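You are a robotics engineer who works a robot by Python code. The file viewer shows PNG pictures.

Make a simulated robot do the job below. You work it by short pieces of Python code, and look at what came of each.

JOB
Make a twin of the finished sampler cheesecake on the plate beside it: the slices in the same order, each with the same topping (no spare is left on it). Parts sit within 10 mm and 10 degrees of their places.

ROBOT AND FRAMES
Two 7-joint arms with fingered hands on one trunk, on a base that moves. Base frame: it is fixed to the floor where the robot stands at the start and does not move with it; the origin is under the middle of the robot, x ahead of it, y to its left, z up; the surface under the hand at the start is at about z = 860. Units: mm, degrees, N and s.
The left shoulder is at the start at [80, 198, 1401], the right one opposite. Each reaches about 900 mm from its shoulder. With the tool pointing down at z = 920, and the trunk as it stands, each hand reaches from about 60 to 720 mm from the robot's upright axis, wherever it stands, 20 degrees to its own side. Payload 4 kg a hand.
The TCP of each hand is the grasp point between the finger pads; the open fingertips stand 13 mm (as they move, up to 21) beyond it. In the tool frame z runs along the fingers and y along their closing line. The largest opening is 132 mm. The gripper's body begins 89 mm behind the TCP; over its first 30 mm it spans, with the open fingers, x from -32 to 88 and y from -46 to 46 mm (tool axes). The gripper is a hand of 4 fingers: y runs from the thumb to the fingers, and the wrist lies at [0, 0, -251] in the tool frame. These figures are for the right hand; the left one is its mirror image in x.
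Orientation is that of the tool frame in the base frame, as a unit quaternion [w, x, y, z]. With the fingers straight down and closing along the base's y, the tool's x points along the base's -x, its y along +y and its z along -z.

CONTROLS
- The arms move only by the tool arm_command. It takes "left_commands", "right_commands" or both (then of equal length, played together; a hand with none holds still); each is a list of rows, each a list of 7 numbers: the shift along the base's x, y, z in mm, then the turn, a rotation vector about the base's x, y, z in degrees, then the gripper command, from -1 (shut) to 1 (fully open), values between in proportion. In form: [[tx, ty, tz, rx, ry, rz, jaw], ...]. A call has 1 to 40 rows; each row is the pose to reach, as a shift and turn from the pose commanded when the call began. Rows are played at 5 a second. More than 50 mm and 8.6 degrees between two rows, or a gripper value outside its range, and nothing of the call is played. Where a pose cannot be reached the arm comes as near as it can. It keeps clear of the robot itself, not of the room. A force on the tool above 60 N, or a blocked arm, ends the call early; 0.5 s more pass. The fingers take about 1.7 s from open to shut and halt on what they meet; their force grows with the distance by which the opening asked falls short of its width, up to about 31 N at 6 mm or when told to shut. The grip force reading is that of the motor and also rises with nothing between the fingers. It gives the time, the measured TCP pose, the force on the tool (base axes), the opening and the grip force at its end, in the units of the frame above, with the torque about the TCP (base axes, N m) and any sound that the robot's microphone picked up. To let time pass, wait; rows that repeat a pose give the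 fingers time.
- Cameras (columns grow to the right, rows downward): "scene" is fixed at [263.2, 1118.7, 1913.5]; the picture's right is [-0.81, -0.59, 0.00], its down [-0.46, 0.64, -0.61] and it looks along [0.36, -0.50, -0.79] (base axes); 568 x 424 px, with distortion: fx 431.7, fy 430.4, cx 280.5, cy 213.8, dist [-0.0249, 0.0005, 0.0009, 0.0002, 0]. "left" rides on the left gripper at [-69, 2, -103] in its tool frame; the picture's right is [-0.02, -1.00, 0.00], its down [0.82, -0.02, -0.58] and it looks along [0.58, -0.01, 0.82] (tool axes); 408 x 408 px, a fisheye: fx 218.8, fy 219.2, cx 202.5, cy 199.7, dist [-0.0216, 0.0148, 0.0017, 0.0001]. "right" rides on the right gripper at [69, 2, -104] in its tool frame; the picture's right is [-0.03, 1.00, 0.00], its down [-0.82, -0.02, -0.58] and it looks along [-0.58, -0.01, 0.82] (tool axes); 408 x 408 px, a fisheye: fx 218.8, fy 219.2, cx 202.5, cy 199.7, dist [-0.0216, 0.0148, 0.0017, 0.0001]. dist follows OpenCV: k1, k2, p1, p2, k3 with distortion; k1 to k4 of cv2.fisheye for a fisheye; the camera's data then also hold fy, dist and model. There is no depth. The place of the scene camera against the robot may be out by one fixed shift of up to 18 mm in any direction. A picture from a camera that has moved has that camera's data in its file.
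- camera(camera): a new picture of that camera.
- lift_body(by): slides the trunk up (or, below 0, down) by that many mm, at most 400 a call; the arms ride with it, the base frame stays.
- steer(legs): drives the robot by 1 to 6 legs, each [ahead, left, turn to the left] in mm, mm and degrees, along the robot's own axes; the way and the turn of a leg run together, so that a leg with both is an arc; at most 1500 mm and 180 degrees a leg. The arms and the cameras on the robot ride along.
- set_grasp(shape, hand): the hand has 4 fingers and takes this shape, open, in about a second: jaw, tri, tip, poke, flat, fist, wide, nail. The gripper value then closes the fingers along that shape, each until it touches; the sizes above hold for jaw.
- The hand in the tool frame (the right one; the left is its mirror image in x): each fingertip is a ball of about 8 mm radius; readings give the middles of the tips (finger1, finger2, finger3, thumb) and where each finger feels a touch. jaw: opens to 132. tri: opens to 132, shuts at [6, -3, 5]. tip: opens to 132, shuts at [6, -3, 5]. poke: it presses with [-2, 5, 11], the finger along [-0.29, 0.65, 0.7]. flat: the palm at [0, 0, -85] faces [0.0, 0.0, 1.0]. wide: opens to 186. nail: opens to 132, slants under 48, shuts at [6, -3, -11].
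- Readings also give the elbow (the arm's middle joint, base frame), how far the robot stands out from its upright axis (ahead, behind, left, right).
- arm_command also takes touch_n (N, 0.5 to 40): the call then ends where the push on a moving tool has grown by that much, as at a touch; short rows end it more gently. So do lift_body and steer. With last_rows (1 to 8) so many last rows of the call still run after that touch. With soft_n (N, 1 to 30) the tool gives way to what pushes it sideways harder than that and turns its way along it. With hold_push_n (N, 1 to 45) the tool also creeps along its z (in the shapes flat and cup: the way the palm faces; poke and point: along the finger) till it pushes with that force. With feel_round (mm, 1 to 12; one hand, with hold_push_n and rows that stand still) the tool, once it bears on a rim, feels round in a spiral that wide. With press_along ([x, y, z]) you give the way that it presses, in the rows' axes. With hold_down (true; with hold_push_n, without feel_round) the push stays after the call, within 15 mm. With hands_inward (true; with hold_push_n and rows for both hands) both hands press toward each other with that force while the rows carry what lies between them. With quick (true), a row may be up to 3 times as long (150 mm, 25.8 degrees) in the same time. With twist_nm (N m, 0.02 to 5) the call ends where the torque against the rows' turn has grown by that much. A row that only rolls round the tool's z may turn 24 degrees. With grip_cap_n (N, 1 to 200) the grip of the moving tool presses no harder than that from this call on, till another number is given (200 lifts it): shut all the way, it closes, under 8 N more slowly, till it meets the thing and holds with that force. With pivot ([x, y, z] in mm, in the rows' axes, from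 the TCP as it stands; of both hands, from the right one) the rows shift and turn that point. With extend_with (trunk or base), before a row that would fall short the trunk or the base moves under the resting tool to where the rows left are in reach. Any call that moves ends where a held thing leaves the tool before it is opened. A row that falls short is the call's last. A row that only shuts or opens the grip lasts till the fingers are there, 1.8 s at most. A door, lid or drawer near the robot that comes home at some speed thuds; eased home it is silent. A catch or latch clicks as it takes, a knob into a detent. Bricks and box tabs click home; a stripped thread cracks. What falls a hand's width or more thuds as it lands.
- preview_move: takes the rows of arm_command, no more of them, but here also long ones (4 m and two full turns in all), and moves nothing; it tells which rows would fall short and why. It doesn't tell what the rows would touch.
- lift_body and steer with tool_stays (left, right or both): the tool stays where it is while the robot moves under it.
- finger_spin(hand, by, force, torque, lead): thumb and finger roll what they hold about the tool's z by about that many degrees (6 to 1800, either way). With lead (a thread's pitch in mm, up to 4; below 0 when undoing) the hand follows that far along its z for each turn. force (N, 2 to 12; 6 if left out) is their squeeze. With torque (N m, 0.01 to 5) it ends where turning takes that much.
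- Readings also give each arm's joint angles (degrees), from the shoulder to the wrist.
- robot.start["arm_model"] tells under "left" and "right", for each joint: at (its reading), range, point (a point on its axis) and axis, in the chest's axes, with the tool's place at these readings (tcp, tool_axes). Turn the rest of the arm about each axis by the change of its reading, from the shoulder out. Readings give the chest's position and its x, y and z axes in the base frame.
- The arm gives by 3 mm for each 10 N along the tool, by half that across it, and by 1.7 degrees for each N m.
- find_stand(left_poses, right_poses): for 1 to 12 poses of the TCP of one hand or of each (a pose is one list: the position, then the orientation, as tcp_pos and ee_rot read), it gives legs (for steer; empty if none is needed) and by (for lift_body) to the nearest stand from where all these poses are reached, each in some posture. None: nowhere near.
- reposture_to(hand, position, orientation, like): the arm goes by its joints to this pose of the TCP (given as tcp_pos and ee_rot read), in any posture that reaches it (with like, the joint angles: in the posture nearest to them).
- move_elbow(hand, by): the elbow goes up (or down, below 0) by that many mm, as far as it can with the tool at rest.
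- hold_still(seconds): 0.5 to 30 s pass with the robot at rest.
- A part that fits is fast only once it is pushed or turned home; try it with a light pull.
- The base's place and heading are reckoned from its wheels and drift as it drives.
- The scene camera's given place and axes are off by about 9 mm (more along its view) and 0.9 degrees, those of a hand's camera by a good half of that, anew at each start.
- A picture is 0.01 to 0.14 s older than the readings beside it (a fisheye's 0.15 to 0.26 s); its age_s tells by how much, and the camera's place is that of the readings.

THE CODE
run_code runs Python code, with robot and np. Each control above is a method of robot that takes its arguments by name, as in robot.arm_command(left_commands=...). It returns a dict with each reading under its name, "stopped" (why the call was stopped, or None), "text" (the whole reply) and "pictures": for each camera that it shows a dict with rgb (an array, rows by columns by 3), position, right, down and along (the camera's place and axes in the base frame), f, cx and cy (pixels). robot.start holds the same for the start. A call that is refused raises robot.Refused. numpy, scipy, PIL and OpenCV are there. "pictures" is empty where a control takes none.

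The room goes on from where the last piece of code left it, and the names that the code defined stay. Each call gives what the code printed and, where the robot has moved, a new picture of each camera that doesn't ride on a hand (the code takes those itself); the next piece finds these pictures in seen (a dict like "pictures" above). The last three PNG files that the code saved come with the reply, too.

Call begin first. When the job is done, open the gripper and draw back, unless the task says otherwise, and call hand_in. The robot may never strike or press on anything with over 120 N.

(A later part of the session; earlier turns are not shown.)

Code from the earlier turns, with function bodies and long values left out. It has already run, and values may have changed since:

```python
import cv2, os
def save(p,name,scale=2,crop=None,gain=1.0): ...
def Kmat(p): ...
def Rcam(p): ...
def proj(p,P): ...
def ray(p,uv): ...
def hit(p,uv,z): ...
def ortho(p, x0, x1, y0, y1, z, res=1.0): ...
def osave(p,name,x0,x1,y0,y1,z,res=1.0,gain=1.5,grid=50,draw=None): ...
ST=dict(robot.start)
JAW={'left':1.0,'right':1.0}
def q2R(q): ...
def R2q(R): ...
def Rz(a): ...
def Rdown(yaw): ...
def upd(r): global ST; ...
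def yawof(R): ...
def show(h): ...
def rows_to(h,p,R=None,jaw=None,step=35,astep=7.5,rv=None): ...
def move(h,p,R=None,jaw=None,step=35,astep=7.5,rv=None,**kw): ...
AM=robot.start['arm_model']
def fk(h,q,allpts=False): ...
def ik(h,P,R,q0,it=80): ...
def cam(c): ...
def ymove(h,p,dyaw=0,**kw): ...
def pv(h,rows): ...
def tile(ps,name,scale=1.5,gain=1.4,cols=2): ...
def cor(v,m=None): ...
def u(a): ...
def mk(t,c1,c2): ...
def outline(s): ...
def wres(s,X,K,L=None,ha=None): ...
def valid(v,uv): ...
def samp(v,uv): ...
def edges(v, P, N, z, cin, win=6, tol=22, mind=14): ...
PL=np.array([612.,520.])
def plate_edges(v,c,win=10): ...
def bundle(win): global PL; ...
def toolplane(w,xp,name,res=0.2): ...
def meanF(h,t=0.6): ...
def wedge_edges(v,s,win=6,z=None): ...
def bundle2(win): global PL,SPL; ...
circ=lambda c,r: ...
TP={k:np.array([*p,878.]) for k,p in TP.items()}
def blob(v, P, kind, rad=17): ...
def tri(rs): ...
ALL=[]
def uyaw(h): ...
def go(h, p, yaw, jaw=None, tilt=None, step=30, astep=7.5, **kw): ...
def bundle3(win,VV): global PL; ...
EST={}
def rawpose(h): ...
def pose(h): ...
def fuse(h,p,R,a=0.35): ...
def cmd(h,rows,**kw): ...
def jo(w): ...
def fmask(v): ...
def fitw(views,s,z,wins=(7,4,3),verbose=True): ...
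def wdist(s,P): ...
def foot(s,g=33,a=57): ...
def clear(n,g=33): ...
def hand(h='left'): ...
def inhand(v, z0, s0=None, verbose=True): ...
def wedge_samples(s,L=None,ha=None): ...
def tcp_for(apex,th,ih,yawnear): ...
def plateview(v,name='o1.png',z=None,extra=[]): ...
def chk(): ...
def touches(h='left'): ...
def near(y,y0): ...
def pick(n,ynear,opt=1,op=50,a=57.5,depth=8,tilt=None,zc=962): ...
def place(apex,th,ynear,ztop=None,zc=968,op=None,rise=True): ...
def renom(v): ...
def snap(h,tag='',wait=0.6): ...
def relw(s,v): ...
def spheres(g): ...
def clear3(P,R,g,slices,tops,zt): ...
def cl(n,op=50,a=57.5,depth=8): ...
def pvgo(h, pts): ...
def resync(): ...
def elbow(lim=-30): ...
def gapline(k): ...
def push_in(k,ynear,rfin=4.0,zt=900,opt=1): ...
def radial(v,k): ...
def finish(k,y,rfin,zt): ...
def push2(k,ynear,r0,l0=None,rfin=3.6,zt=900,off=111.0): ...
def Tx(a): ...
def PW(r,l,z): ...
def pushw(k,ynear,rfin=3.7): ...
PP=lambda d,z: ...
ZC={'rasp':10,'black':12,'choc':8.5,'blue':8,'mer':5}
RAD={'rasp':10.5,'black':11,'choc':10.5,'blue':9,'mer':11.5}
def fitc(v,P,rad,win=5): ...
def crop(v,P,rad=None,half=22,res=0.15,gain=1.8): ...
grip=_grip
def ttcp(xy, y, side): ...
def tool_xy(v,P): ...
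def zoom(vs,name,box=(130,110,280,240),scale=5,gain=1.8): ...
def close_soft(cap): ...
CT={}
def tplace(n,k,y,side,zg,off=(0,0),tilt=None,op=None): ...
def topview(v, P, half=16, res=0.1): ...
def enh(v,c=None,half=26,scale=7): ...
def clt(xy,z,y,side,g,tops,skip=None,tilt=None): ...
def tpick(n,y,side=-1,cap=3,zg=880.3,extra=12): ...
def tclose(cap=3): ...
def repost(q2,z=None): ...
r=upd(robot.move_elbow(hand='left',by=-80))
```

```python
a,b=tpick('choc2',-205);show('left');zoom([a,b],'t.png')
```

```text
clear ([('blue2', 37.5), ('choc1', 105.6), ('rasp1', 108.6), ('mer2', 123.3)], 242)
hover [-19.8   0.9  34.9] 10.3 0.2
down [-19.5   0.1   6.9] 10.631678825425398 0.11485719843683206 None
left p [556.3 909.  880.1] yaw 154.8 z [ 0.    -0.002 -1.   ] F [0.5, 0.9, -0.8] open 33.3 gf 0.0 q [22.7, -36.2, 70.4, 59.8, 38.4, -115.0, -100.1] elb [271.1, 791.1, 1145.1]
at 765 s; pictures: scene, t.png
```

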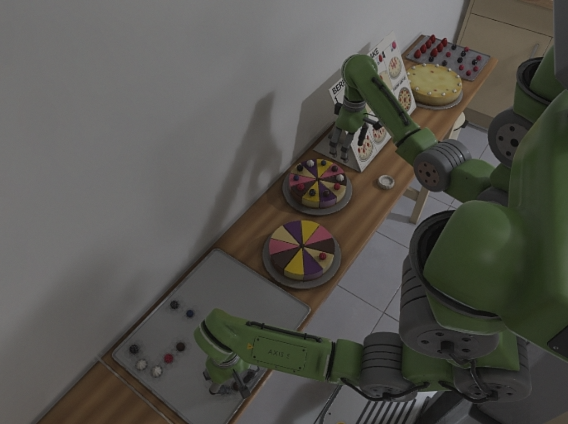

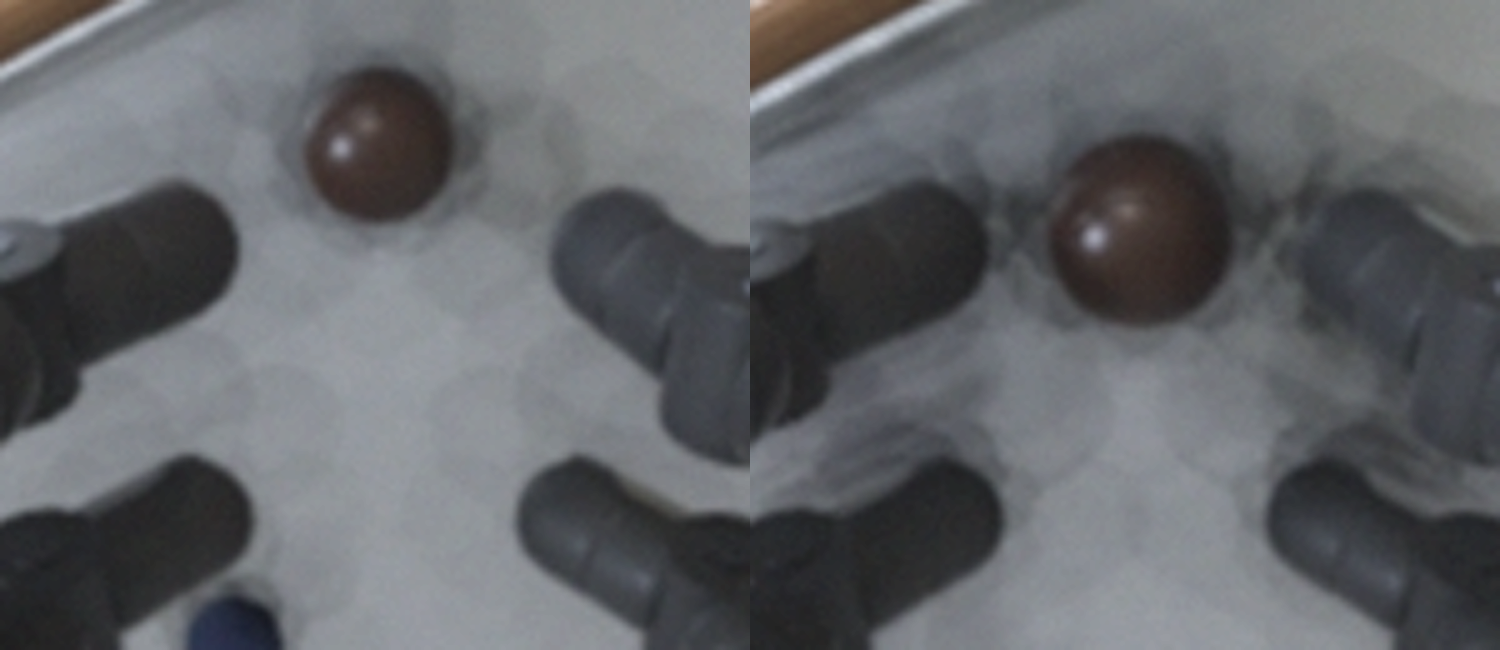

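```python
y=uyaw('left');d_=1.3*u(y);cmd('left',[[*map(float,d_),0,0,0,0,JAW['left']]]*2)
b=snap('left');c,d,zg=tclose(3);zoom([b,c,d],'t.png',scale=3.4)
```

```text
tips [[-18.1, 15.3, 4.5], [18.2, 7.7, 4.6], [18.1, -3.7, 4.5], [-18.0, -16.1, 4.4]] open 8.9 gf 2.5 F [0.0, 0.7, 0.9] ['left_touch: [[-17.6, 9.9, 7.7], -, -, [-16.9, -9.8, 6.9]]']
 tips [[-18.1, 15.3, 4.5], [18.2, 7.7, 4.6], [18.1, -3.7, 4.5], [-17.8, -16.1, 6.0]] open 8.9 gf 2.9 F [-0.5, -0.5, 0.0] ['left_touch: [[-17.8, 10.5, 7.4], -, -, [-17.5, -9.4, 7.7]]']
at 772 s; pictures: scene, t.png
```

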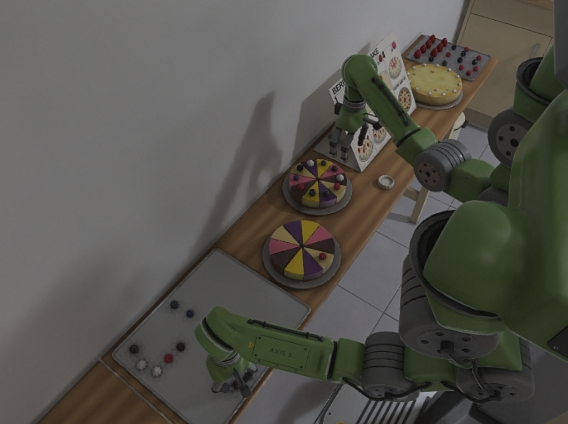

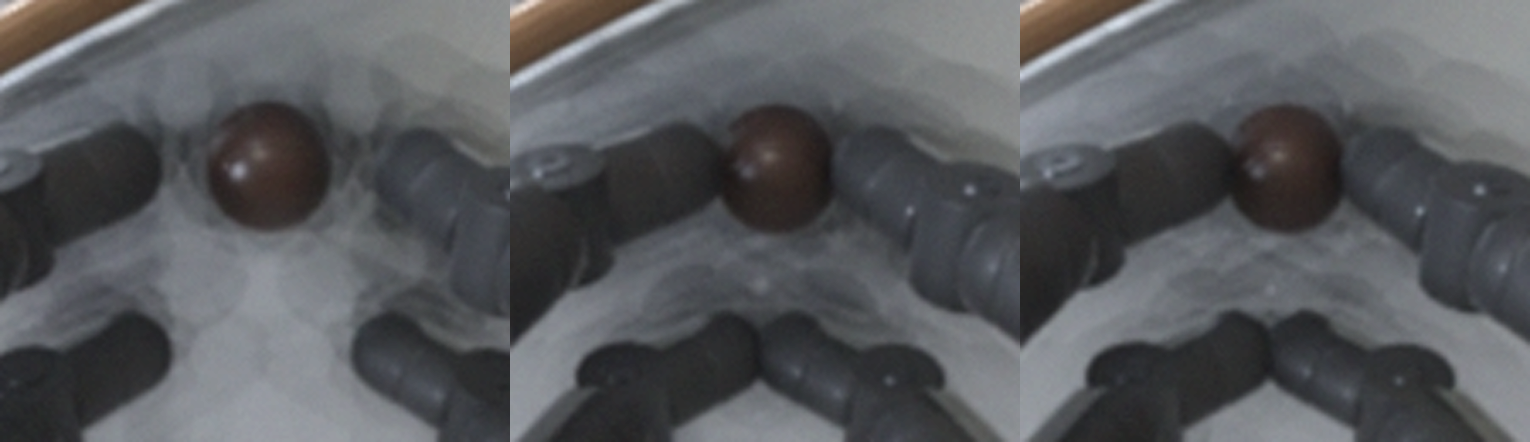

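```python
def incam(v,kind,side=-1):
    P=v['tcp']+v['Rt']@np.array([side*18,0,6.5]);w=dict(v);w['mask']=np.zeros((408,408),np.uint8)
    Q,r,e=fitc(w,P,RAD[kind],3);return proj(cor(v),[Q])[0].round(1),round(r,1)
print(incam(c,'choc'),incam(d,'choc'))
upd(robot.hold_still(seconds=6));e_=snap('left');hand();print(incam(e_,'choc'));zoom([d,e_],'t.png',scale=4)
```

```text
(array([207.4, 159.2]), np.float64(10.4)) (array([207.4, 159.3]), np.float64(10.4))
 tips [[-18.1, 15.3, 4.5], [18.2, 7.7, 4.6], [18.1, -3.7, 4.5], [-17.8, -16.1, 6.0]] open 8.9 gf 3.2 F [0.5, -0.4, -0.1] ['left_touch: [[-17.0, 9.2, 6.3], -, -, [-17.9, -10.8, 7.2]]']
(array([207.2, 159.3]), np.float64(10.4))
at 778 s; pictures: scene, t.png
```

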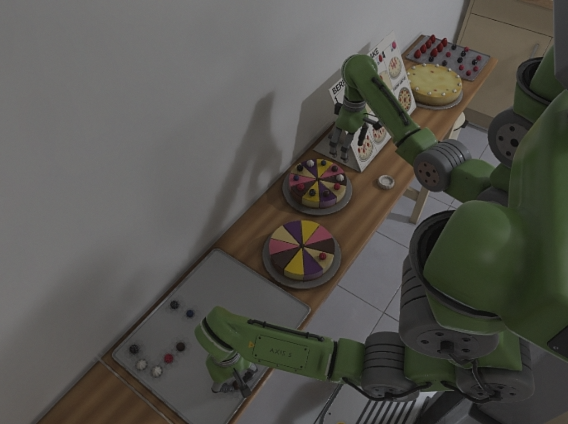

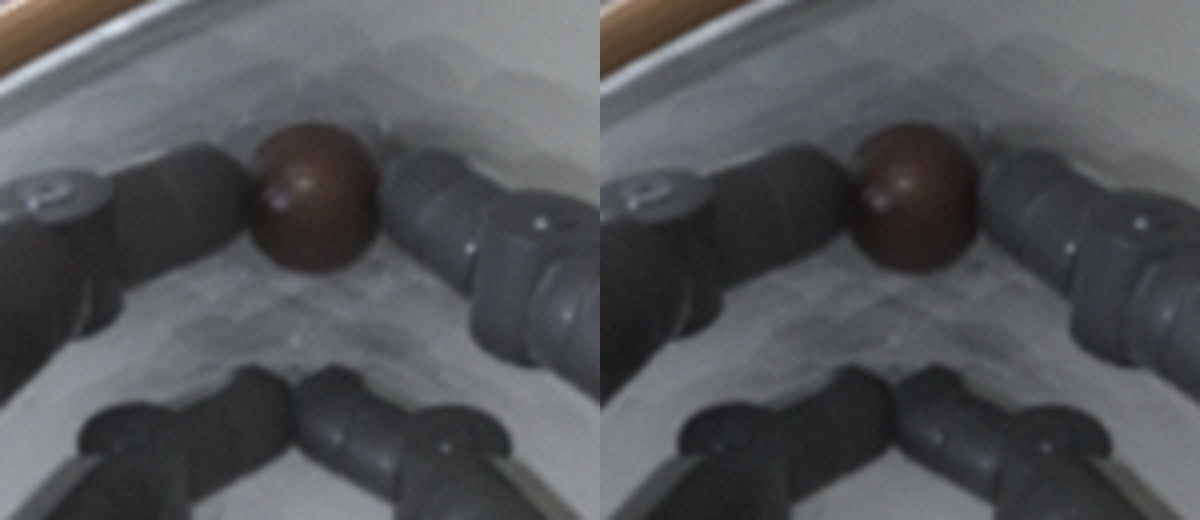

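```python
def tplace(n,k,y,side,zg,off=(0,0),op=None):
    kind=n[:-1];tgt=PL+67*u(36*k)
    xy=ttcp(tgt,y,side)-off[0]*u(y+180)-off[1]*u(y+90);z=zg+47.6
    print('clear',clt(tgt,z,y,side,RAD[kind]+3.5+8,CT))
    p,_=pose('left');y0=uyaw('left')
    go('left',[p[0],p[1],912],y0,step=6);chk()
    go('left',[670,740,912],y,step=16,astep=6);chk()
    go('left',[665,715,964],y,step=10);chk();go('left',[*xy,962],y,step=16);chk()
    go('left',[*xy,z+8],y,step=6);chk();a=snap('left');hand()
    assert touches()
    go('left',[*xy,z-0.5],y,step=1.2,touch_n=2.2);F=meanF('left');print('z',pose('left')[0][2]-z,F);b=snap('left')
    w=op or 2*RAD[kind]+7
    cmd('left',[[0,0,0,0,0,0,jo(x)] for x in(2*RAD[kind]-6,2*RAD[kind]-2,2*RAD[kind]+2,w,w,w)]);hand();c=snap('left')
    p,_=pose('left');go('left',p+[0,0,30],y,step=4);chk()
    q=tgt-69*u(y)
    if np.linalg.norm(q-[249,779])<345: q=p[:2]
    go('left',[*q,968],y,step=20,jaw=jo(70));chk();v=snap('left')
    P,r,e=fitc(v,np.r_[tgt,912.3+ZC[kind]],RAD[kind]);CT[n]=P if P is not None else np.r_[tgt,912.3+ZC[kind]];del TP[n]
    print(n,'err',(CT[n][:2]-tgt).round(1),r,e)
    zoom([a,b,c],'t.png',scale=3.4) if side<0 else zoom([a,b,c],'t.png',box=(130,150,280,280),scale=3.4)
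    osave(cor(v),'o1.png',510,730,420,640,921,0.33,1.6,grid=0,draw=[circ(PL+67*u(36*j),11) for j in range(10)])
    return v
v=tplace('choc2',4,-126,-1,zg,off=(0.3,-0.3));show('left')
```

```text
clear ([('rasp2', 20.4), ('wall', 214.6)], 223)
STOPPED: stopped in row 5 (left hand): the held thing left the tool; the commanded pose is now the measured one
Traceback (most recent call last):
  File "code81", line 24, in <module>
    v=tplace('choc2',4,-126,-1,zg,off=(0.3,-0.3));show('left')
  File "code81", line 8, in tplace
    go('left',[670,740,912],y,step=16,astep=6);chk()
                                               ~~~^^
  File "code24", line 3, in chk
    if ST['stopped']: raise RuntimeError(ST['stopped'])
                      ^^^^^^^^^^^^^^^^^^^^^^^^^^^^^^^^^
RuntimeError: stopped in row 5 (left hand): the held thing left the tool; the commanded pose is now the measured one
at 781 s; pictures: scene
```

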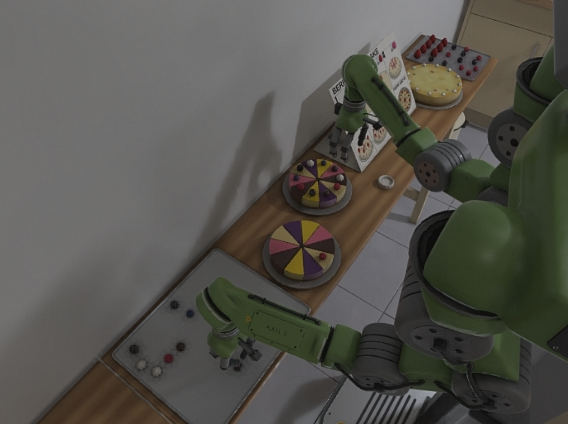

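```python
print(ST['text'].split('\n')[-3:]);show('left');hand();a=snap('left',wait=1.0)
go('left',[640,880,965],-180,jaw=1);b=snap('left')
tile([a,b],'t.png',scale=1.8,gain=1.7)
```

```text
['chest axes: [[1.0, 0.0034, -0.0015], [-0.0034, 1.0, 0.0001], [0.0015, -0.0001, 1.0]]', 'stops so far: 4', 'stopped in row 5 (left hand): the held thing left the tool; the commanded pose is now the measured one']
left p [579.6 870.5 910.7] yaw 172.8 z [-0.006  0.004 -1.   ] F [0.4, 0.2, -0.4] open 0.0 gf 0.0 q [14.8, -37.3, 78.5, 55.2, 40.2, -119.2, -71.8] elb [283.2, 790.7, 1167.2]
 tips [[-17.4, 10.2, 4.1], [18.5, 7.6, 6.1], [18.1, -6.7, 6.1], [-17.5, -9.2, 4.7]] open 0.0 gf 0.0 F [0.4, 0.2, -0.4] []
at 783 s; pictures: scene, t.png
```

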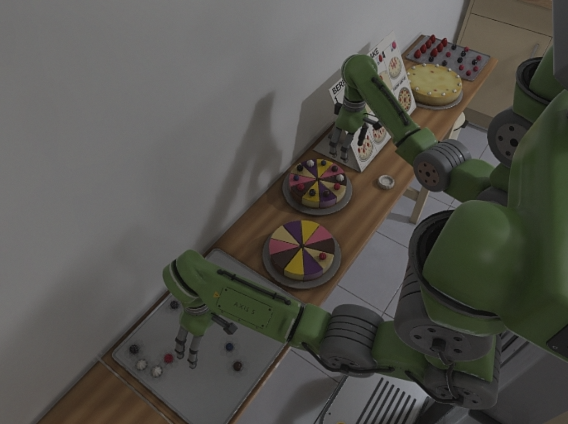

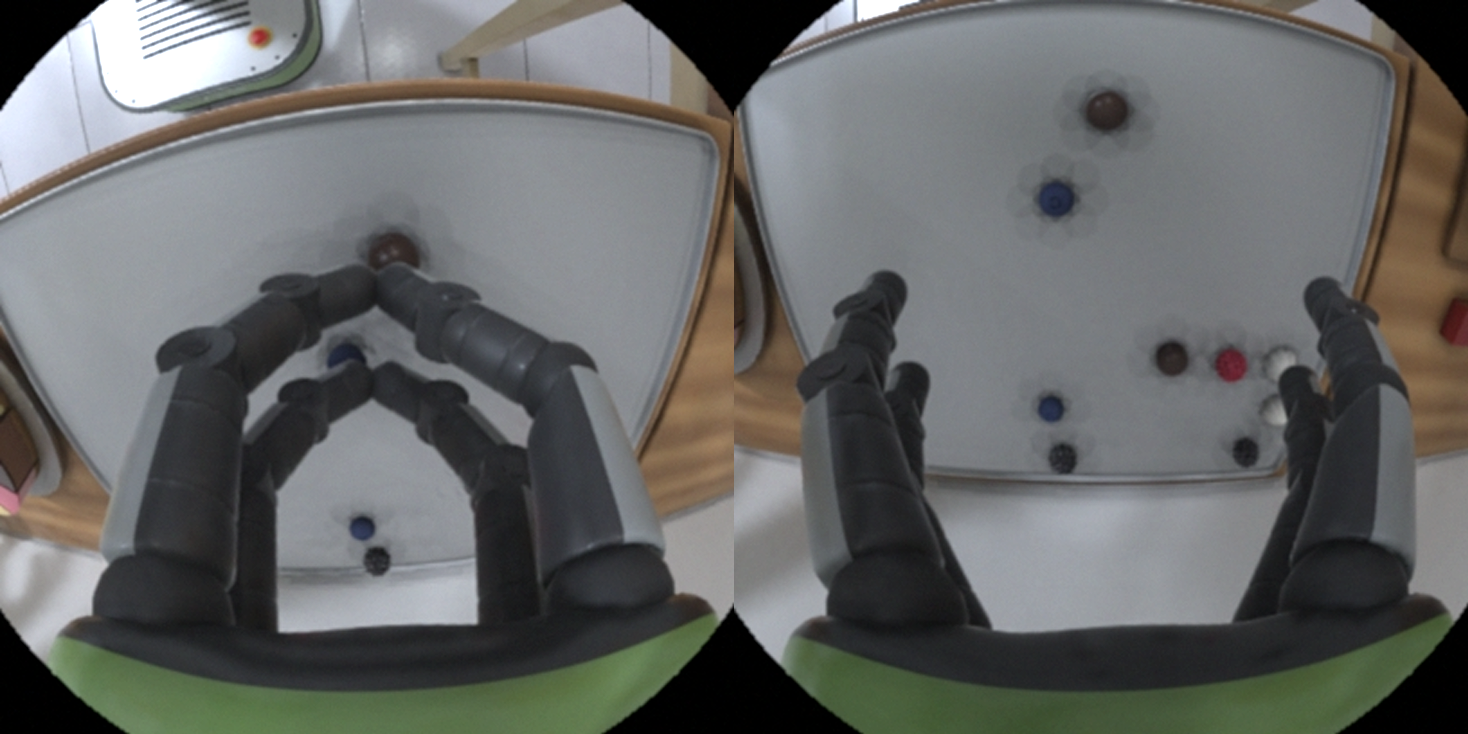

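```python
P=hit(cor(b),[[(1106-734)/1.8,110/1.8]],873.2)[0];TP['choc2'],r,e=fitc(b,P,10.3);print(TP['choc2'],r,e)
go('left',[690,740,930],-180)
upd(robot.set_grasp(shape='nail',hand='left'));JAW['left']=1;ims=[]
for op in(50,40,34,28,22,16,8,0.5):
    grip('left',jo(op),5);print(op,ST['left_opening'],ST['left_fingertips'])
    if op in(34,22,8):ims.append(snap('left'))
zoom(ims,'t.png',box=(90,100,320,300),scale=2.2)
```

```text
[567.98912288 880.65803238 873.2       ] 9.980911807417012 0.2853041256756299
50 49.7 [[-18.1, 33.2, -9.3], [17.7, 33.4, -9.1], [17.6, -33.0, -9.9], [-18.1, -33.2, -9.3]]
40 40.8 [[-18.0, 28.1, -10.5], [18.0, 28.6, -11.4], [17.6, -27.9, -11.0], [-18.3, -28.4, -10.9]]
34 32.8 [[-17.8, 24.9, -10.9], [18.6, 25.2, -11.1], [18.5, -24.5, -11.6], [-17.2, -24.7, -9.9]]
28 27.6 [[-17.7, 21.9, -11.1], [17.7, 21.6, -9.8], [17.7, -22.2, -11.3], [-17.4, -21.9, -11.5]]
22 21.4 [[-18.5, 18.9, -10.8], [18.7, 18.4, -11.0], [17.3, -19.3, -10.9], [-18.4, -18.9, -9.2]]
16 16.3 [[-18.4, 14.9, -11.3], [17.9, 17.1, -11.4], [18.4, -16.5, -9.7], [-18.2, -16.3, -10.4]]
8 7.7 [[-19.0, 12.4, -11.0], [17.8, 12.5, -11.7], [17.8, -11.8, -10.5], [-18.6, -12.3, -10.1]]
0.5 0.0 [[-18.5, 5.7, -11.9], [17.8, 6.6, -10.6], [17.0, -6.0, -11.4], [-17.6, -6.4, -10.7]]
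at 802 s; pictures: scene, t.png
```

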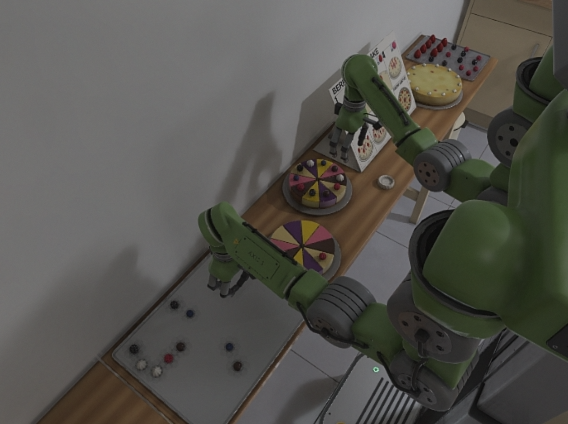

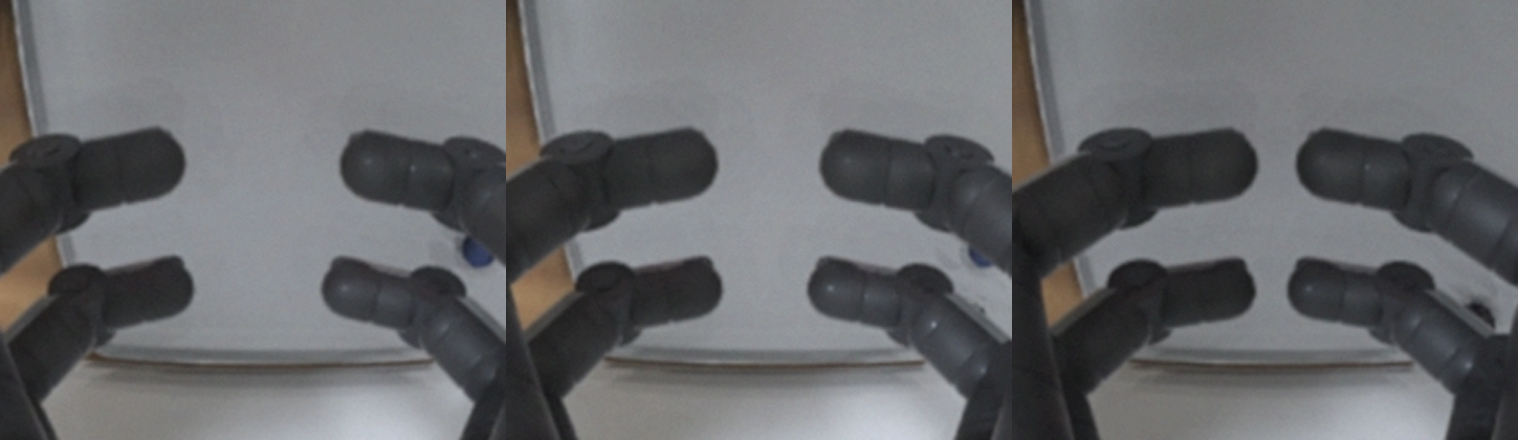

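```python
grip('left',jo(30),3);go('left',[690,740,876],-180,step=10);chk()
for op in(30,18):
    grip('left',jo(op),3)
    go('left',[690,740,857],-180,step=1.5,touch_n=2.5);F=meanF('left');print(op,rawpose('left')[0],F,touches())
    for i in range(2):
        cmd('left',[[0,0,-0.7,0,0,0,JAW['left']]]);F=meanF('left');print(op,rawpose('left')[0],F,touches(),ST['left_fingertips'])
    go('left',[690,740,872],-180,step=5)
go('left',[690,740,900],-180,step=10)
# the other hand's camera is too far; look at the chocolate from a low angle instead
go('left',[690,760,930],-180,jaw=1);upd(robot.set_grasp(shape='jaw',hand='left'))
go('left',[690,815,905],-90);v=snap('left');save(v,'a.png',7,(120,190,280,300),2.2)
```

```text
STOPPED: stopped in row 13 (left hand): the force on the tool changed by as much as was asked; the commanded pose now lies on the row's line, as far along as the tool got
30 [689.8 740.2 861.5] [-0.1   0.14  1.29] left_touch: [[-18.9, 17.8, -3.0], -, [18.1, -18.3, -3.3], -]
30 [689.8 740.4 861.3] [0.44 0.25 1.44] left_touch: [[-18.1, 18.3, -3.4], -, [18.1, -18.3, -2.5], -] [[-17.7, 22.3, -11.1], [18.5, 23.2, -10.7], [17.9, -23.3, -11.6], [-17.5, -22.8, -11.2]]
30 [689.8 740.2 861.6] [-0.05  0.09  4.36] left_touch: [[-19.0, 17.8, -2.4], -, [17.4, -18.5, -2.8], -] [[-17.7, 22.3, -11.1], [18.5, 23.2, -10.7], [17.9, -23.3, -11.6], [-17.5, -22.8, -11.2]]
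STOPPED: stopped in row 10 (left hand): the force on the tool changed by as much as was asked; the commanded pose now lies on the row's line, as far along as the tool got
18 [690.8 739.7 860.6] [ 0.05 -0.2   0.14] None
18 [690.8 739.6 860.3] [0.54 0.42 2.96] left_touch: [[-18.1, 17.6, -3.3], -, -, [-19.3, -16.6, -3.6]] [[-17.7, 17.3, -11.7], [17.4, 16.6, -11.3], [18.6, -16.6, -10.6], [-17.7, -17.0, -10.3]]
18 [690.8 739.2 860.5] [-0.15 -0.6   3.34] left_touch: [[-19.0, 14.5, -2.6], -, -, [-18.6, -16.0, -3.2]] [[-17.7, 17.3, -11.7], [17.4, 16.6, -11.3], [18.6, -16.6, -10.6], [-17.7, -17.0, -10.3]]
at 826 s; pictures: scene, a.png
```

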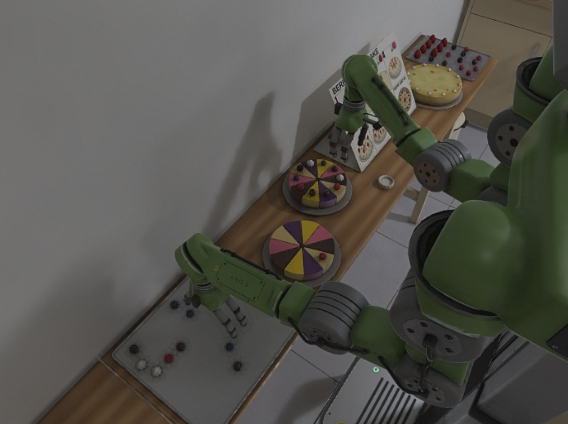

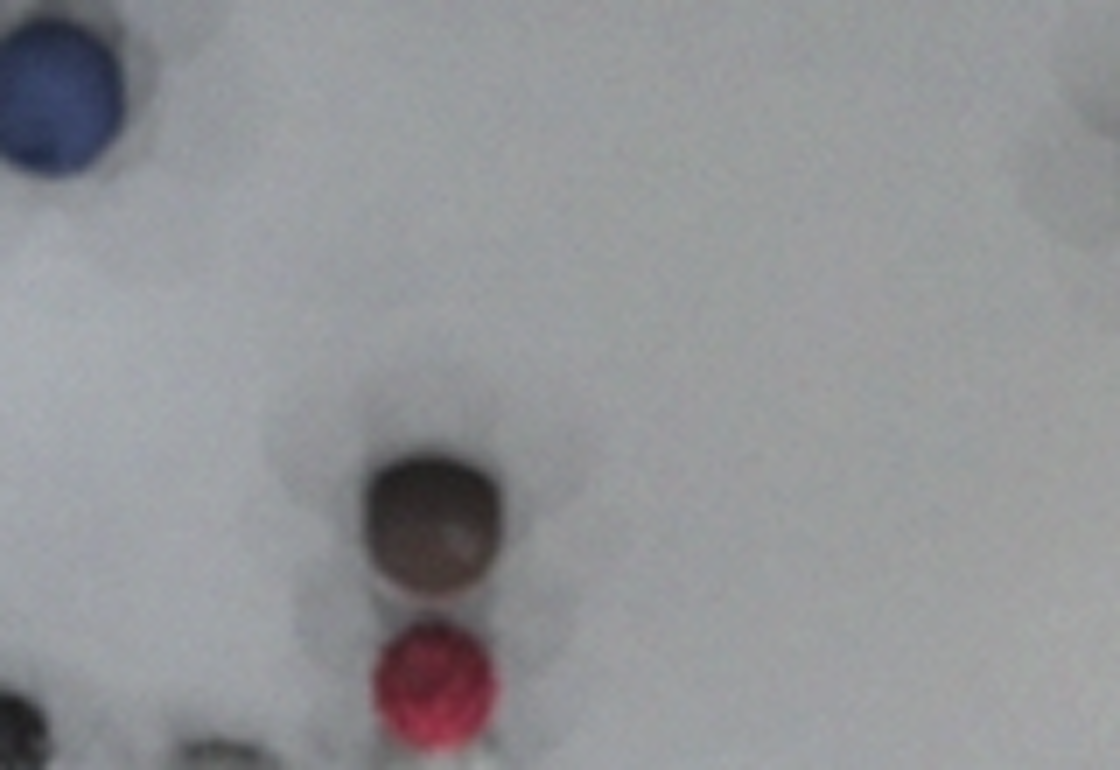

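```python
SHAPE='nail'
def spheres(g):
    out=[]
    for x in(-18,18):
        for s in(1,-1):
            if SHAPE=='nail': ch=np.array([[x,s*g,-11,8.3],[x,s*(g+19),-19,9.5],[x,s*(0.6*g+41),-47,10],[x,s*34,-85,12]])
            else: ch=np.array([[x,s*g,5,8.3],[x,s*(0.8*g+16.5),-13,9],[x,s*(0.42*g+37),-44,10],[x,s*34,-85,12]])
            for a,b in zip(ch[:-1],ch[1:]):
                out+=[a+(b-a)*f for f in np.linspace(0,1,6)]
    return np.array(out)
def clt(xy,z,y,side,g,tops,skip=None,tilt=None):
    tz=-11 if SHAPE=='nail' else 5
    R=Rdown(y)@(np.eye(3) if tilt is None else tilt);P=np.r_[xy[:2],z-tz]-R@np.array([side*18,0,tz])
    T={k:v for k,v in tops.items() if k!=skip}
    o=min([clear3(P,R,gg,{},T,900)[0] for gg in(g,(g+8)/2,8)],key=lambda x:x[1])
    return o,round(849-max(P[0]+50,(P+R@[-92,0,-100])[0]+10))
def scan(n,z,g,tops=None):
    tops=TP if tops is None else tops
    for y in range(-290,21,15):
        t=ttcp(TP[n],y,-1)-[249,779];print(y,clt(TP[n],z,y,-1,g,tops,n),int(np.linalg.norm(t)),end=' | ')
    print()
scan('choc2',861.5,24)
```

```text
-290 (('blue2', -5.6), 237) 324 | -275 (('blue2', -0.9), 233) 328 | -260 (('blue2', -10.9), 228) 332 | -245 (('blue2', -12.1), 223) 337 | -230 (('blue2', -6.3), 219) 342 | -215 (('blue2', -2.8), 216) 346 | -200 (('blue2', -3.3), 214) 349 | -185 (('blue2', -7.1), 213) 351 | -170 (('blue2', -13.2), 213) 352 | -155 (('blue2', -9.7), 215) 352 | -140 (('blue2', 0.9), 217) 351 | -125 (('blue2', -6.5), 221) 349 | -110 (('blue2', -5.6), 225) 346 | -95 (('blue2', 3.4), 229) 342 | -80 (('blue2', 13.9), 234) 337 | -65 (('blue2', 22.9), 239) 332 | -50 (('blue2', 29.3), 223) 328 | -35 (('blue2', 33.0), 210) 324 | -20 (('blue2', 32.7), 201) 320 | -5 (('blue2', 28.5), 197) 318 | 10 (('blue2', 21.7), 198) 316 |
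at 826 s; pictures: none, as the robot has not moved
```

```python
def setshape(s):
    global SHAPE
    upd(robot.set_grasp(shape=s,hand='left'));JAW['left']=1;SHAPE=s
def fmask(v):
    m=np.zeros((408,408),np.uint8);w=cor(v)
    for t in v['tips']:
        s=np.sign(t[1]);g=abs(t[1])
        if t[2]<-4: ch=np.array([[t[0],t[1],t[2]],[t[0],s*(g+19),-19],[t[0],s*(0.6*g+41),-47],[t[0],s*34,-85]])
        else: ch=np.array([[t[0],t[1],5],[t[0],s*(0.8*g+17),-13],[t[0],s*(0.42*g+37),-45],[t[0],s*34,-85]])
        for a,b in zip(ch[:-1],ch[1:]):
            for f in np.linspace(0,1,8):
                P=(a+(b-a)*f)@v['Rt'].T+v['tcp'];D=np.linalg.norm(P-w['position'])
                uv=proj(w,[P])[0];cv2.circle(m,tuple(int(x) for x in uv),int(219*10.5/D),1,-1)
    m[335 if v['hand']=='left' else 295:]=1
    return m
ZC['choc']=7
def npick(n,y,side=-1,extra=10,vert=True):
    kind=n[:-1];op=2*RAD[kind]+extra;TP[n][2]=864.7+ZC[kind]
    print('clear',clt(TP[n],861.5,y,side,op/2+8,TP,n))
    p,_=pose('left');y0=uyaw('left')
    if p[1]<700:
        if p[2]<965: go('left',[p[0],p[1],968],y0);chk()
        go('left',[670,730,968],(y0+y)/2,jaw=jo(op));chk()
    if vert:
        go('left',[*(TP[n][:2]-55*u(y)),915],y,jaw=jo(op));chk();v=snap('left');P,r,e=fitc(v,TP[n],RAD[kind],5);print('vert',P.round(1),TP[n].round(1),round(r,1),round(e,2))
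        assert np.linalg.norm(P-TP[n])<4;TP[n]=0.6*P+0.4*TP[n]
    xy=ttcp(TP[n],y,side)
    go('left',[*xy,900],y,step=20,jaw=jo(op));chk();go('left',[*xy,888],y,step=8);chk();a=snap('left')
    go('left',[*xy,866],y,step=4,touch_n=2.5);chk()
    b=snap('left');P,r,e=fitc(b,TP[n],RAD[kind],3);print('down',P is not None and tool_xy(b,P).round(1),r,e,touches());show('left')
    return a,b
go('left',[650,830,930],-270);setshape('nail');grip('left',jo(31),4)
a,b=npick('choc2',-255,+1);zoom([a,b],'t.png',box=(130,170,280,300))
```

```text
clear (('blue2', 17.2), 236)
vert [568.2 881.1 871.7] [568.  880.7 871.7] 10.0 0.28
down [17.2  1.5 -5.7] 10.723860590739092 0.1746688416021982 None
left p [563.9 898.4 866. ] yaw 104.9 z [-0. -0. -1.] F [-0.2, -0.3, -0.4] open 30.7 gf 0.1 q [20.4, -33.1, 65.3, 60.9, 37.7, -113.9, -148.1] elb [276.7, 791.0, 1138.6]
at 842 s; pictures: scene, t.png
```

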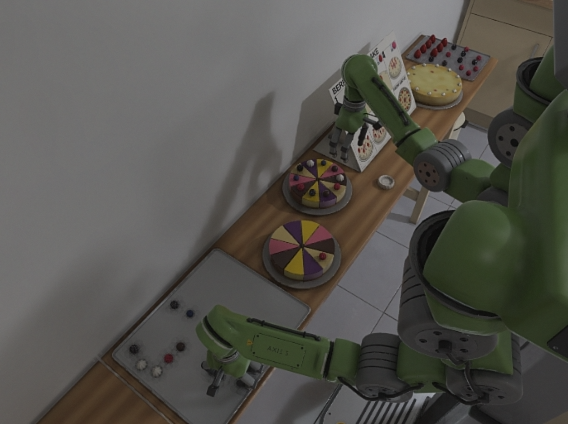

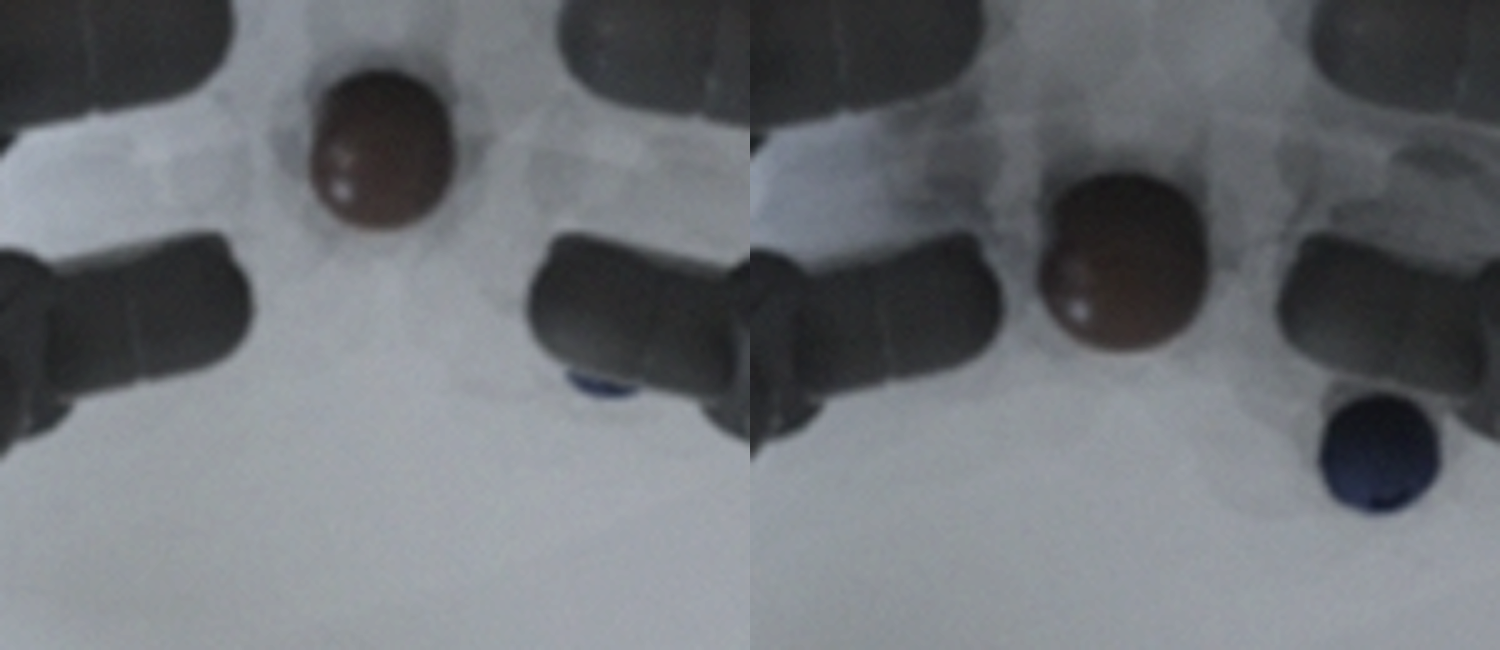

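```python
def nclose(cap=3.5,push=2):
    y=uyaw('left');p,_=pose('left')
    go('left',[p[0],p[1],858.5],y,step=1.2,touch_n=2.2);print('touch z',pose('left')[0][2]);b=snap('left')
    cmd('left',[[0,0,0,0,0,0,-1]]*4,grip_cap_n=cap,hold_push_n=push);EST['left']=rawpose('left');hand()
    for i in range(6):
        if ST['left_finger_force']>0.75*cap:break
        cmd('left',[[0,0,0,0,0,0,-1]]*4,hold_push_n=push);EST['left']=rawpose('left');hand()
    grip('left',-1,4);c=snap('left');p,_=pose('left');zg=p[2];print('zg',zg,ST['left_mean force'])
    go('left',p+[0,0,7],y,step=2.5);chk();d=snap('left');hand()
    return b,c,d,zg
def shake():
    j=JAW['left'];cmd('left',[[x,y_,0,0,0,a,j] for x,y_,a in[(5,-4,3),(9,-8,6),(3,-3,2),(0,0,0),(0,0,0)]]);chk();v=snap('left');hand();return v
b,c,d,zg=nclose();e_=shake();zoom([b,c,d,e_],'t.png',box=(150,190,260,280),scale=3.4)
```

```text
STOPPED: stopped in row 7 (left hand): the force on the tool changed by as much as was asked; the commanded pose now lies on the row's line, as far along as the tool got
touch z 861.0
 tips [[-17.9, 3.9, -11.3], [17.4, 17.5, -12.2], [18.1, -15.8, -10.8], [-18.1, -8.6, -11.2]] open 6.9 gf 3.5 F [-0.3, -0.9, 4.0] ['left_touch: [-, [19.1, 10.5, -11.9], [18.2, -11.3, -10.0], -]']
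zg 859.9699438507963 [0.09, -0.27, 3.32]
STOPPED: stopped in row 3 (left hand): the held thing left the tool; the commanded pose is now the measured one
Traceback (most recent call last):
  File "code87", line 14, in <module>
    b,c,d,zg=nclose();e_=shake();zoom([b,c,d,e_],'t.png',box=(150,190,260,280),scale=3.4)
             ~~~~~~^^
  File "code87", line 10, in nclose
    go('left',p+[0,0,7],y,step=2.5);chk();d=snap('left');hand()
                                    ~~~^^
  File "code24", line 3, in chk
    if ST['stopped']: raise RuntimeError(ST['stopped'])
                      ^^^^^^^^^^^^^^^^^^^^^^^^^^^^^^^^^
RuntimeError: stopped in row 3 (left hand): the held thing left the tool; the commanded pose is now the measured one
at 850 s; pictures: scene
```

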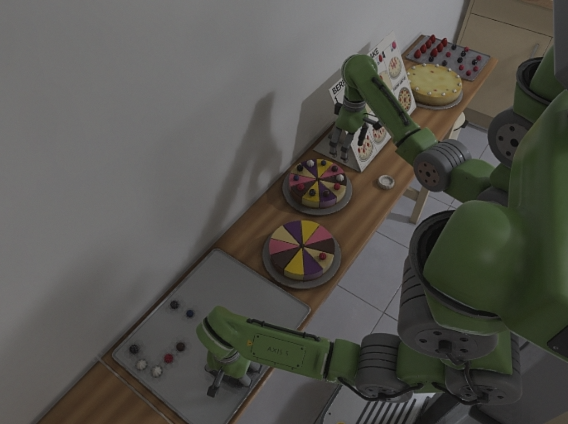

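```python
hand();show('left');c=ALL[-1];b=ALL[-2];d=snap('left');hand();zoom([b,c,d],'t.png',box=(130,150,280,300),scale=3.4)
```

```text
tips [[-17.9, 3.9, -11.3], [17.4, 17.5, -12.2], [18.1, -15.8, -10.8], [-18.1, -8.6, -11.2]] open 6.8 gf 3.6 F [-0.2, -0.4, -0.1] ['left_touch: [-, [18.9, 9.6, -11.8], [18.5, -9.9, -10.7], -]']
left p [564.6 898.4 861.9] yaw 105.0 z [ 0. -0. -1.] F [-0.2, -0.4, -0.1] open 6.8 gf 3.6 q [20.5, -32.8, 64.7, 60.7, 37.2, -113.1, -148.6] elb [275.7, 789.7, 1134.5]
 tips [[-17.9, 3.9, -11.3], [17.4, 17.5, -12.2], [18.1, -15.8, -10.8], [-18.1, -8.6, -11.2]] open 6.8 gf 3.6 F [-0.2, -0.8, -0.3] ['left_touch: [-, [19.7, 11.8, -10.7], [18.5, -9.6, -11.0], -]']
at 853 s; pictures: scene, t.png
```

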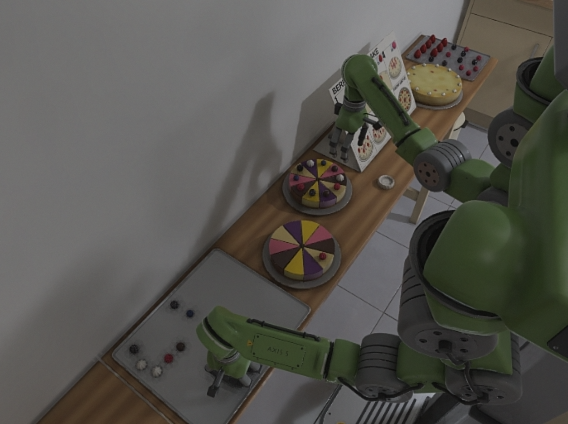

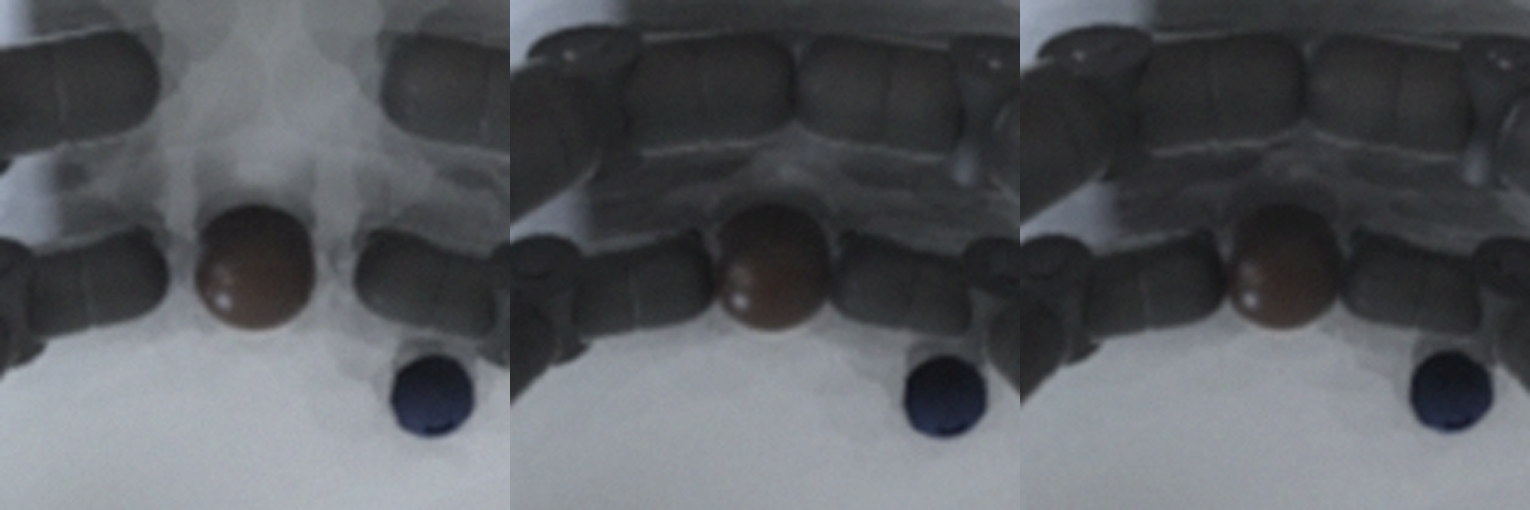

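```python
zg=860.9;y=uyaw('left');p,_=pose('left')
go('left',p+[0,0,5],y,step=2.5);d=snap('left');hand();e_=shake();e_=shake();zoom([c,d,e_],'t.png',box=(130,150,280,300),scale=3.4)
```

```text
tips [[-17.9, 3.9, -11.3], [17.4, 17.5, -12.2], [18.1, -15.8, -10.8], [-18.1, -8.6, -11.2]] open 6.8 gf 3.1 F [-0.4, -0.4, -0.2] ['left_touch: [-, [18.7, 10.2, -10.3], [17.8, -10.2, -11.0], -]']
 tips [[-17.9, 3.9, -11.3], [17.4, 17.5, -12.2], [18.1, -15.8, -10.8], [-18.1, -8.6, -11.2]] open 6.8 gf 3.2 F [-0.2, 0.2, 0.2] ['left_touch: [-, [18.6, 11.6, -10.9], [18.0, -10.7, -10.7], -]']
 tips [[-17.9, 3.9, -11.3], [17.4, 17.5, -12.2], [18.1, -15.8, -10.8], [-18.1, -8.6, -11.2]] open 6.8 gf 3.2 F [-0.1, -0.2, -0.7] ['left_touch: [-, [19.0, 11.1, -11.7], [17.6, -10.7, -10.1], -]']
at 863 s; pictures: scene, t.png
```

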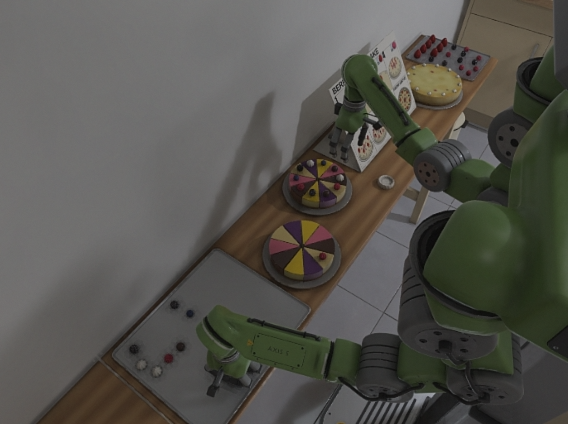

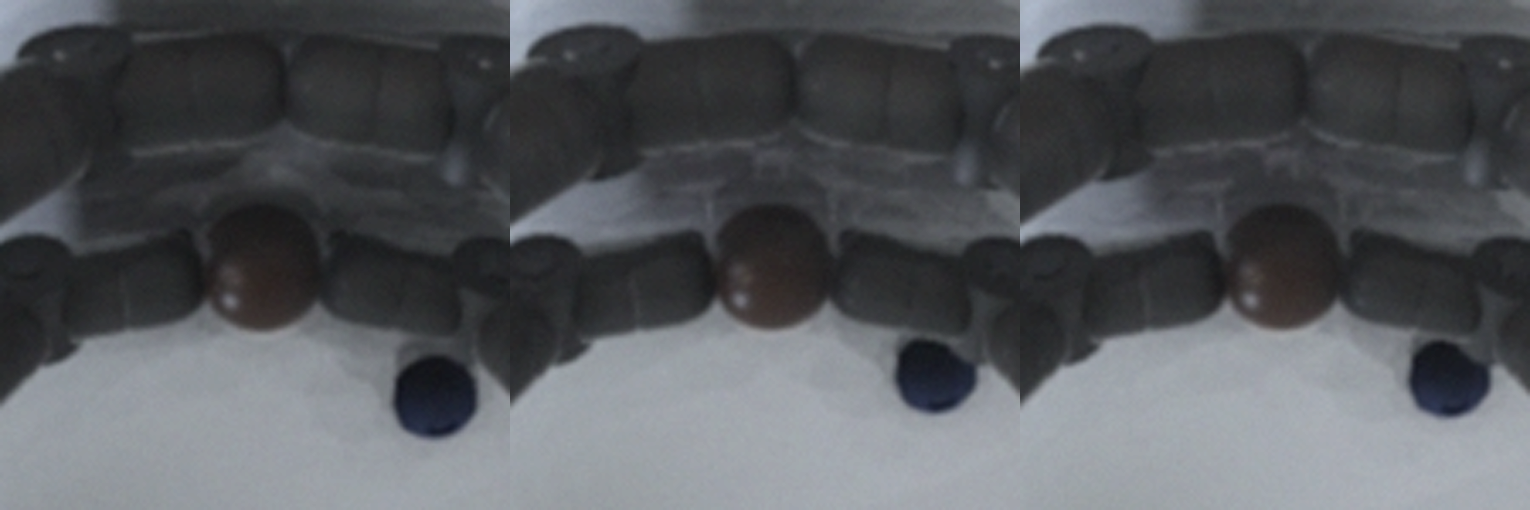

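```python
def tplace(n,k,y,side,zg,off=(0,0),op=None,dz=None):
    kind=n[:-1];tgt=PL+67*u(36*k);h=-17 if SHAPE=='nail' else 0
    if dz is None: dz=0.7 if SHAPE=='nail' else -0.5
    xy=ttcp(tgt,y,side)-off[0]*u(y+180)-off[1]*u(y+90);z=zg+47.6
    print('clear',clt(tgt,z,y,side,RAD[kind]+3.5+8,CT))
    p,_=pose('left');y0=uyaw('left')
    go('left',[p[0],p[1],911+h],y0,step=5);chk()
    if p[0]>740: go('left',[720,p[1]-30,911+h],y0,step=12);chk()
    go('left',[670,745,911+h],y,step=12,astep=5);chk();hand()
    go('left',[665,720,960+h],y,step=8);chk();go('left',[*xy,960+h],y,step=12);chk()
    go('left',[*xy,z+7],y,step=5);chk();a=snap('left');hand()
    assert touches()
    go('left',[*xy,z+dz],y,step=1.2,touch_n=2.2);F=meanF('left');print('z',pose('left')[0][2]-z,F)
    if F[2]>1 and SHAPE=='nail': cmd('left',[[0,0,0.7,0,0,0,-1]]*2)
    b=snap('left')
    w=op or 2*RAD[kind]+7
    cmd('left',[[0,0,0,0,0,0,jo(x)] for x in(2*RAD[kind]-6,2*RAD[kind]-2,2*RAD[kind]+2,w,w,w)]);hand();c=snap('left')
    p,_=pose('left');go('left',p+[0,0,32],y,step=4);chk()
    q=tgt-69*u(y)
    if np.linalg.norm(q-[249,779])<345: q=p[:2]
    go('left',[*q,965],y,step=20,jaw=jo(46));chk();v=snap('left')
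    P,r,e=fitc(v,np.r_[tgt,912.3+ZC[kind]],RAD[kind]);CT[n]=P if P is not None else np.r_[tgt,912.3+ZC[kind]];del TP[n]
    print(n,'err',(CT[n][:2]-tgt).round(1),r,e)
    zoom([a,b,c],'t.png',scale=3.4) if side<0 else zoom([a,b,c],'t.png',box=(130,170,280,300),scale=3.4)
    osave(cor(v),'o1.png',510,730,420,640,921,0.33,1.6,grid=0,draw=[circ(PL+67*u(36*j),11) for j in range(10)])
    return v
v=tplace('choc2',4,-306,+1,zg,off=(0,0.3));show('left')
```

```text
clear (('rasp2', 18.9), 209)
 tips [[-17.9, 3.9, -11.3], [17.4, 17.5, -12.2], [18.1, -15.8, -10.8], [-18.1, -8.6, -11.2]] open 6.8 gf 3.7 F [0.0, -0.8, -0.5] ['left_touch: [-, [18.9, 10.1, -10.3], [18.1, -10.4, -11.8], -]']
 tips [[-17.9, 3.9, -11.3], [17.4, 17.5, -12.2], [18.1, -15.8, -10.8], [-18.1, -8.6, -11.2]] open 6.8 gf 3.4 F [-0.1, -0.3, -0.6] ['left_touch: [-, [18.7, 10.4, -11.1], [18.2, -9.9, -10.8], -]']
z 0.8050000000000637 [ 0.04 -0.06  0.1 ]
 tips [[-18.0, 22.1, -10.2], [18.2, 22.0, -10.7], [17.3, -22.2, -9.9], [-18.1, -22.9, -11.0]] open 26.0 gf 0.0 F [0.4, -0.1, -0.1] []
choc2 err [ 1.3 -0.3] 10.853746885880009 0.1486151545556389
left p [524.7 514.5 965.2] yaw 53.8 z [ 0.002  0.001 -1.   ] F [-0.5, 0.0, -0.8] open 47.4 gf 0.0 q [-44.5, -28.5, 81.5, 50.4, 46.5, -129.7, -125.3] elb [304.0, 727.2, 1181.1]
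at 890 s; pictures: scene, t.png, o1.png
```

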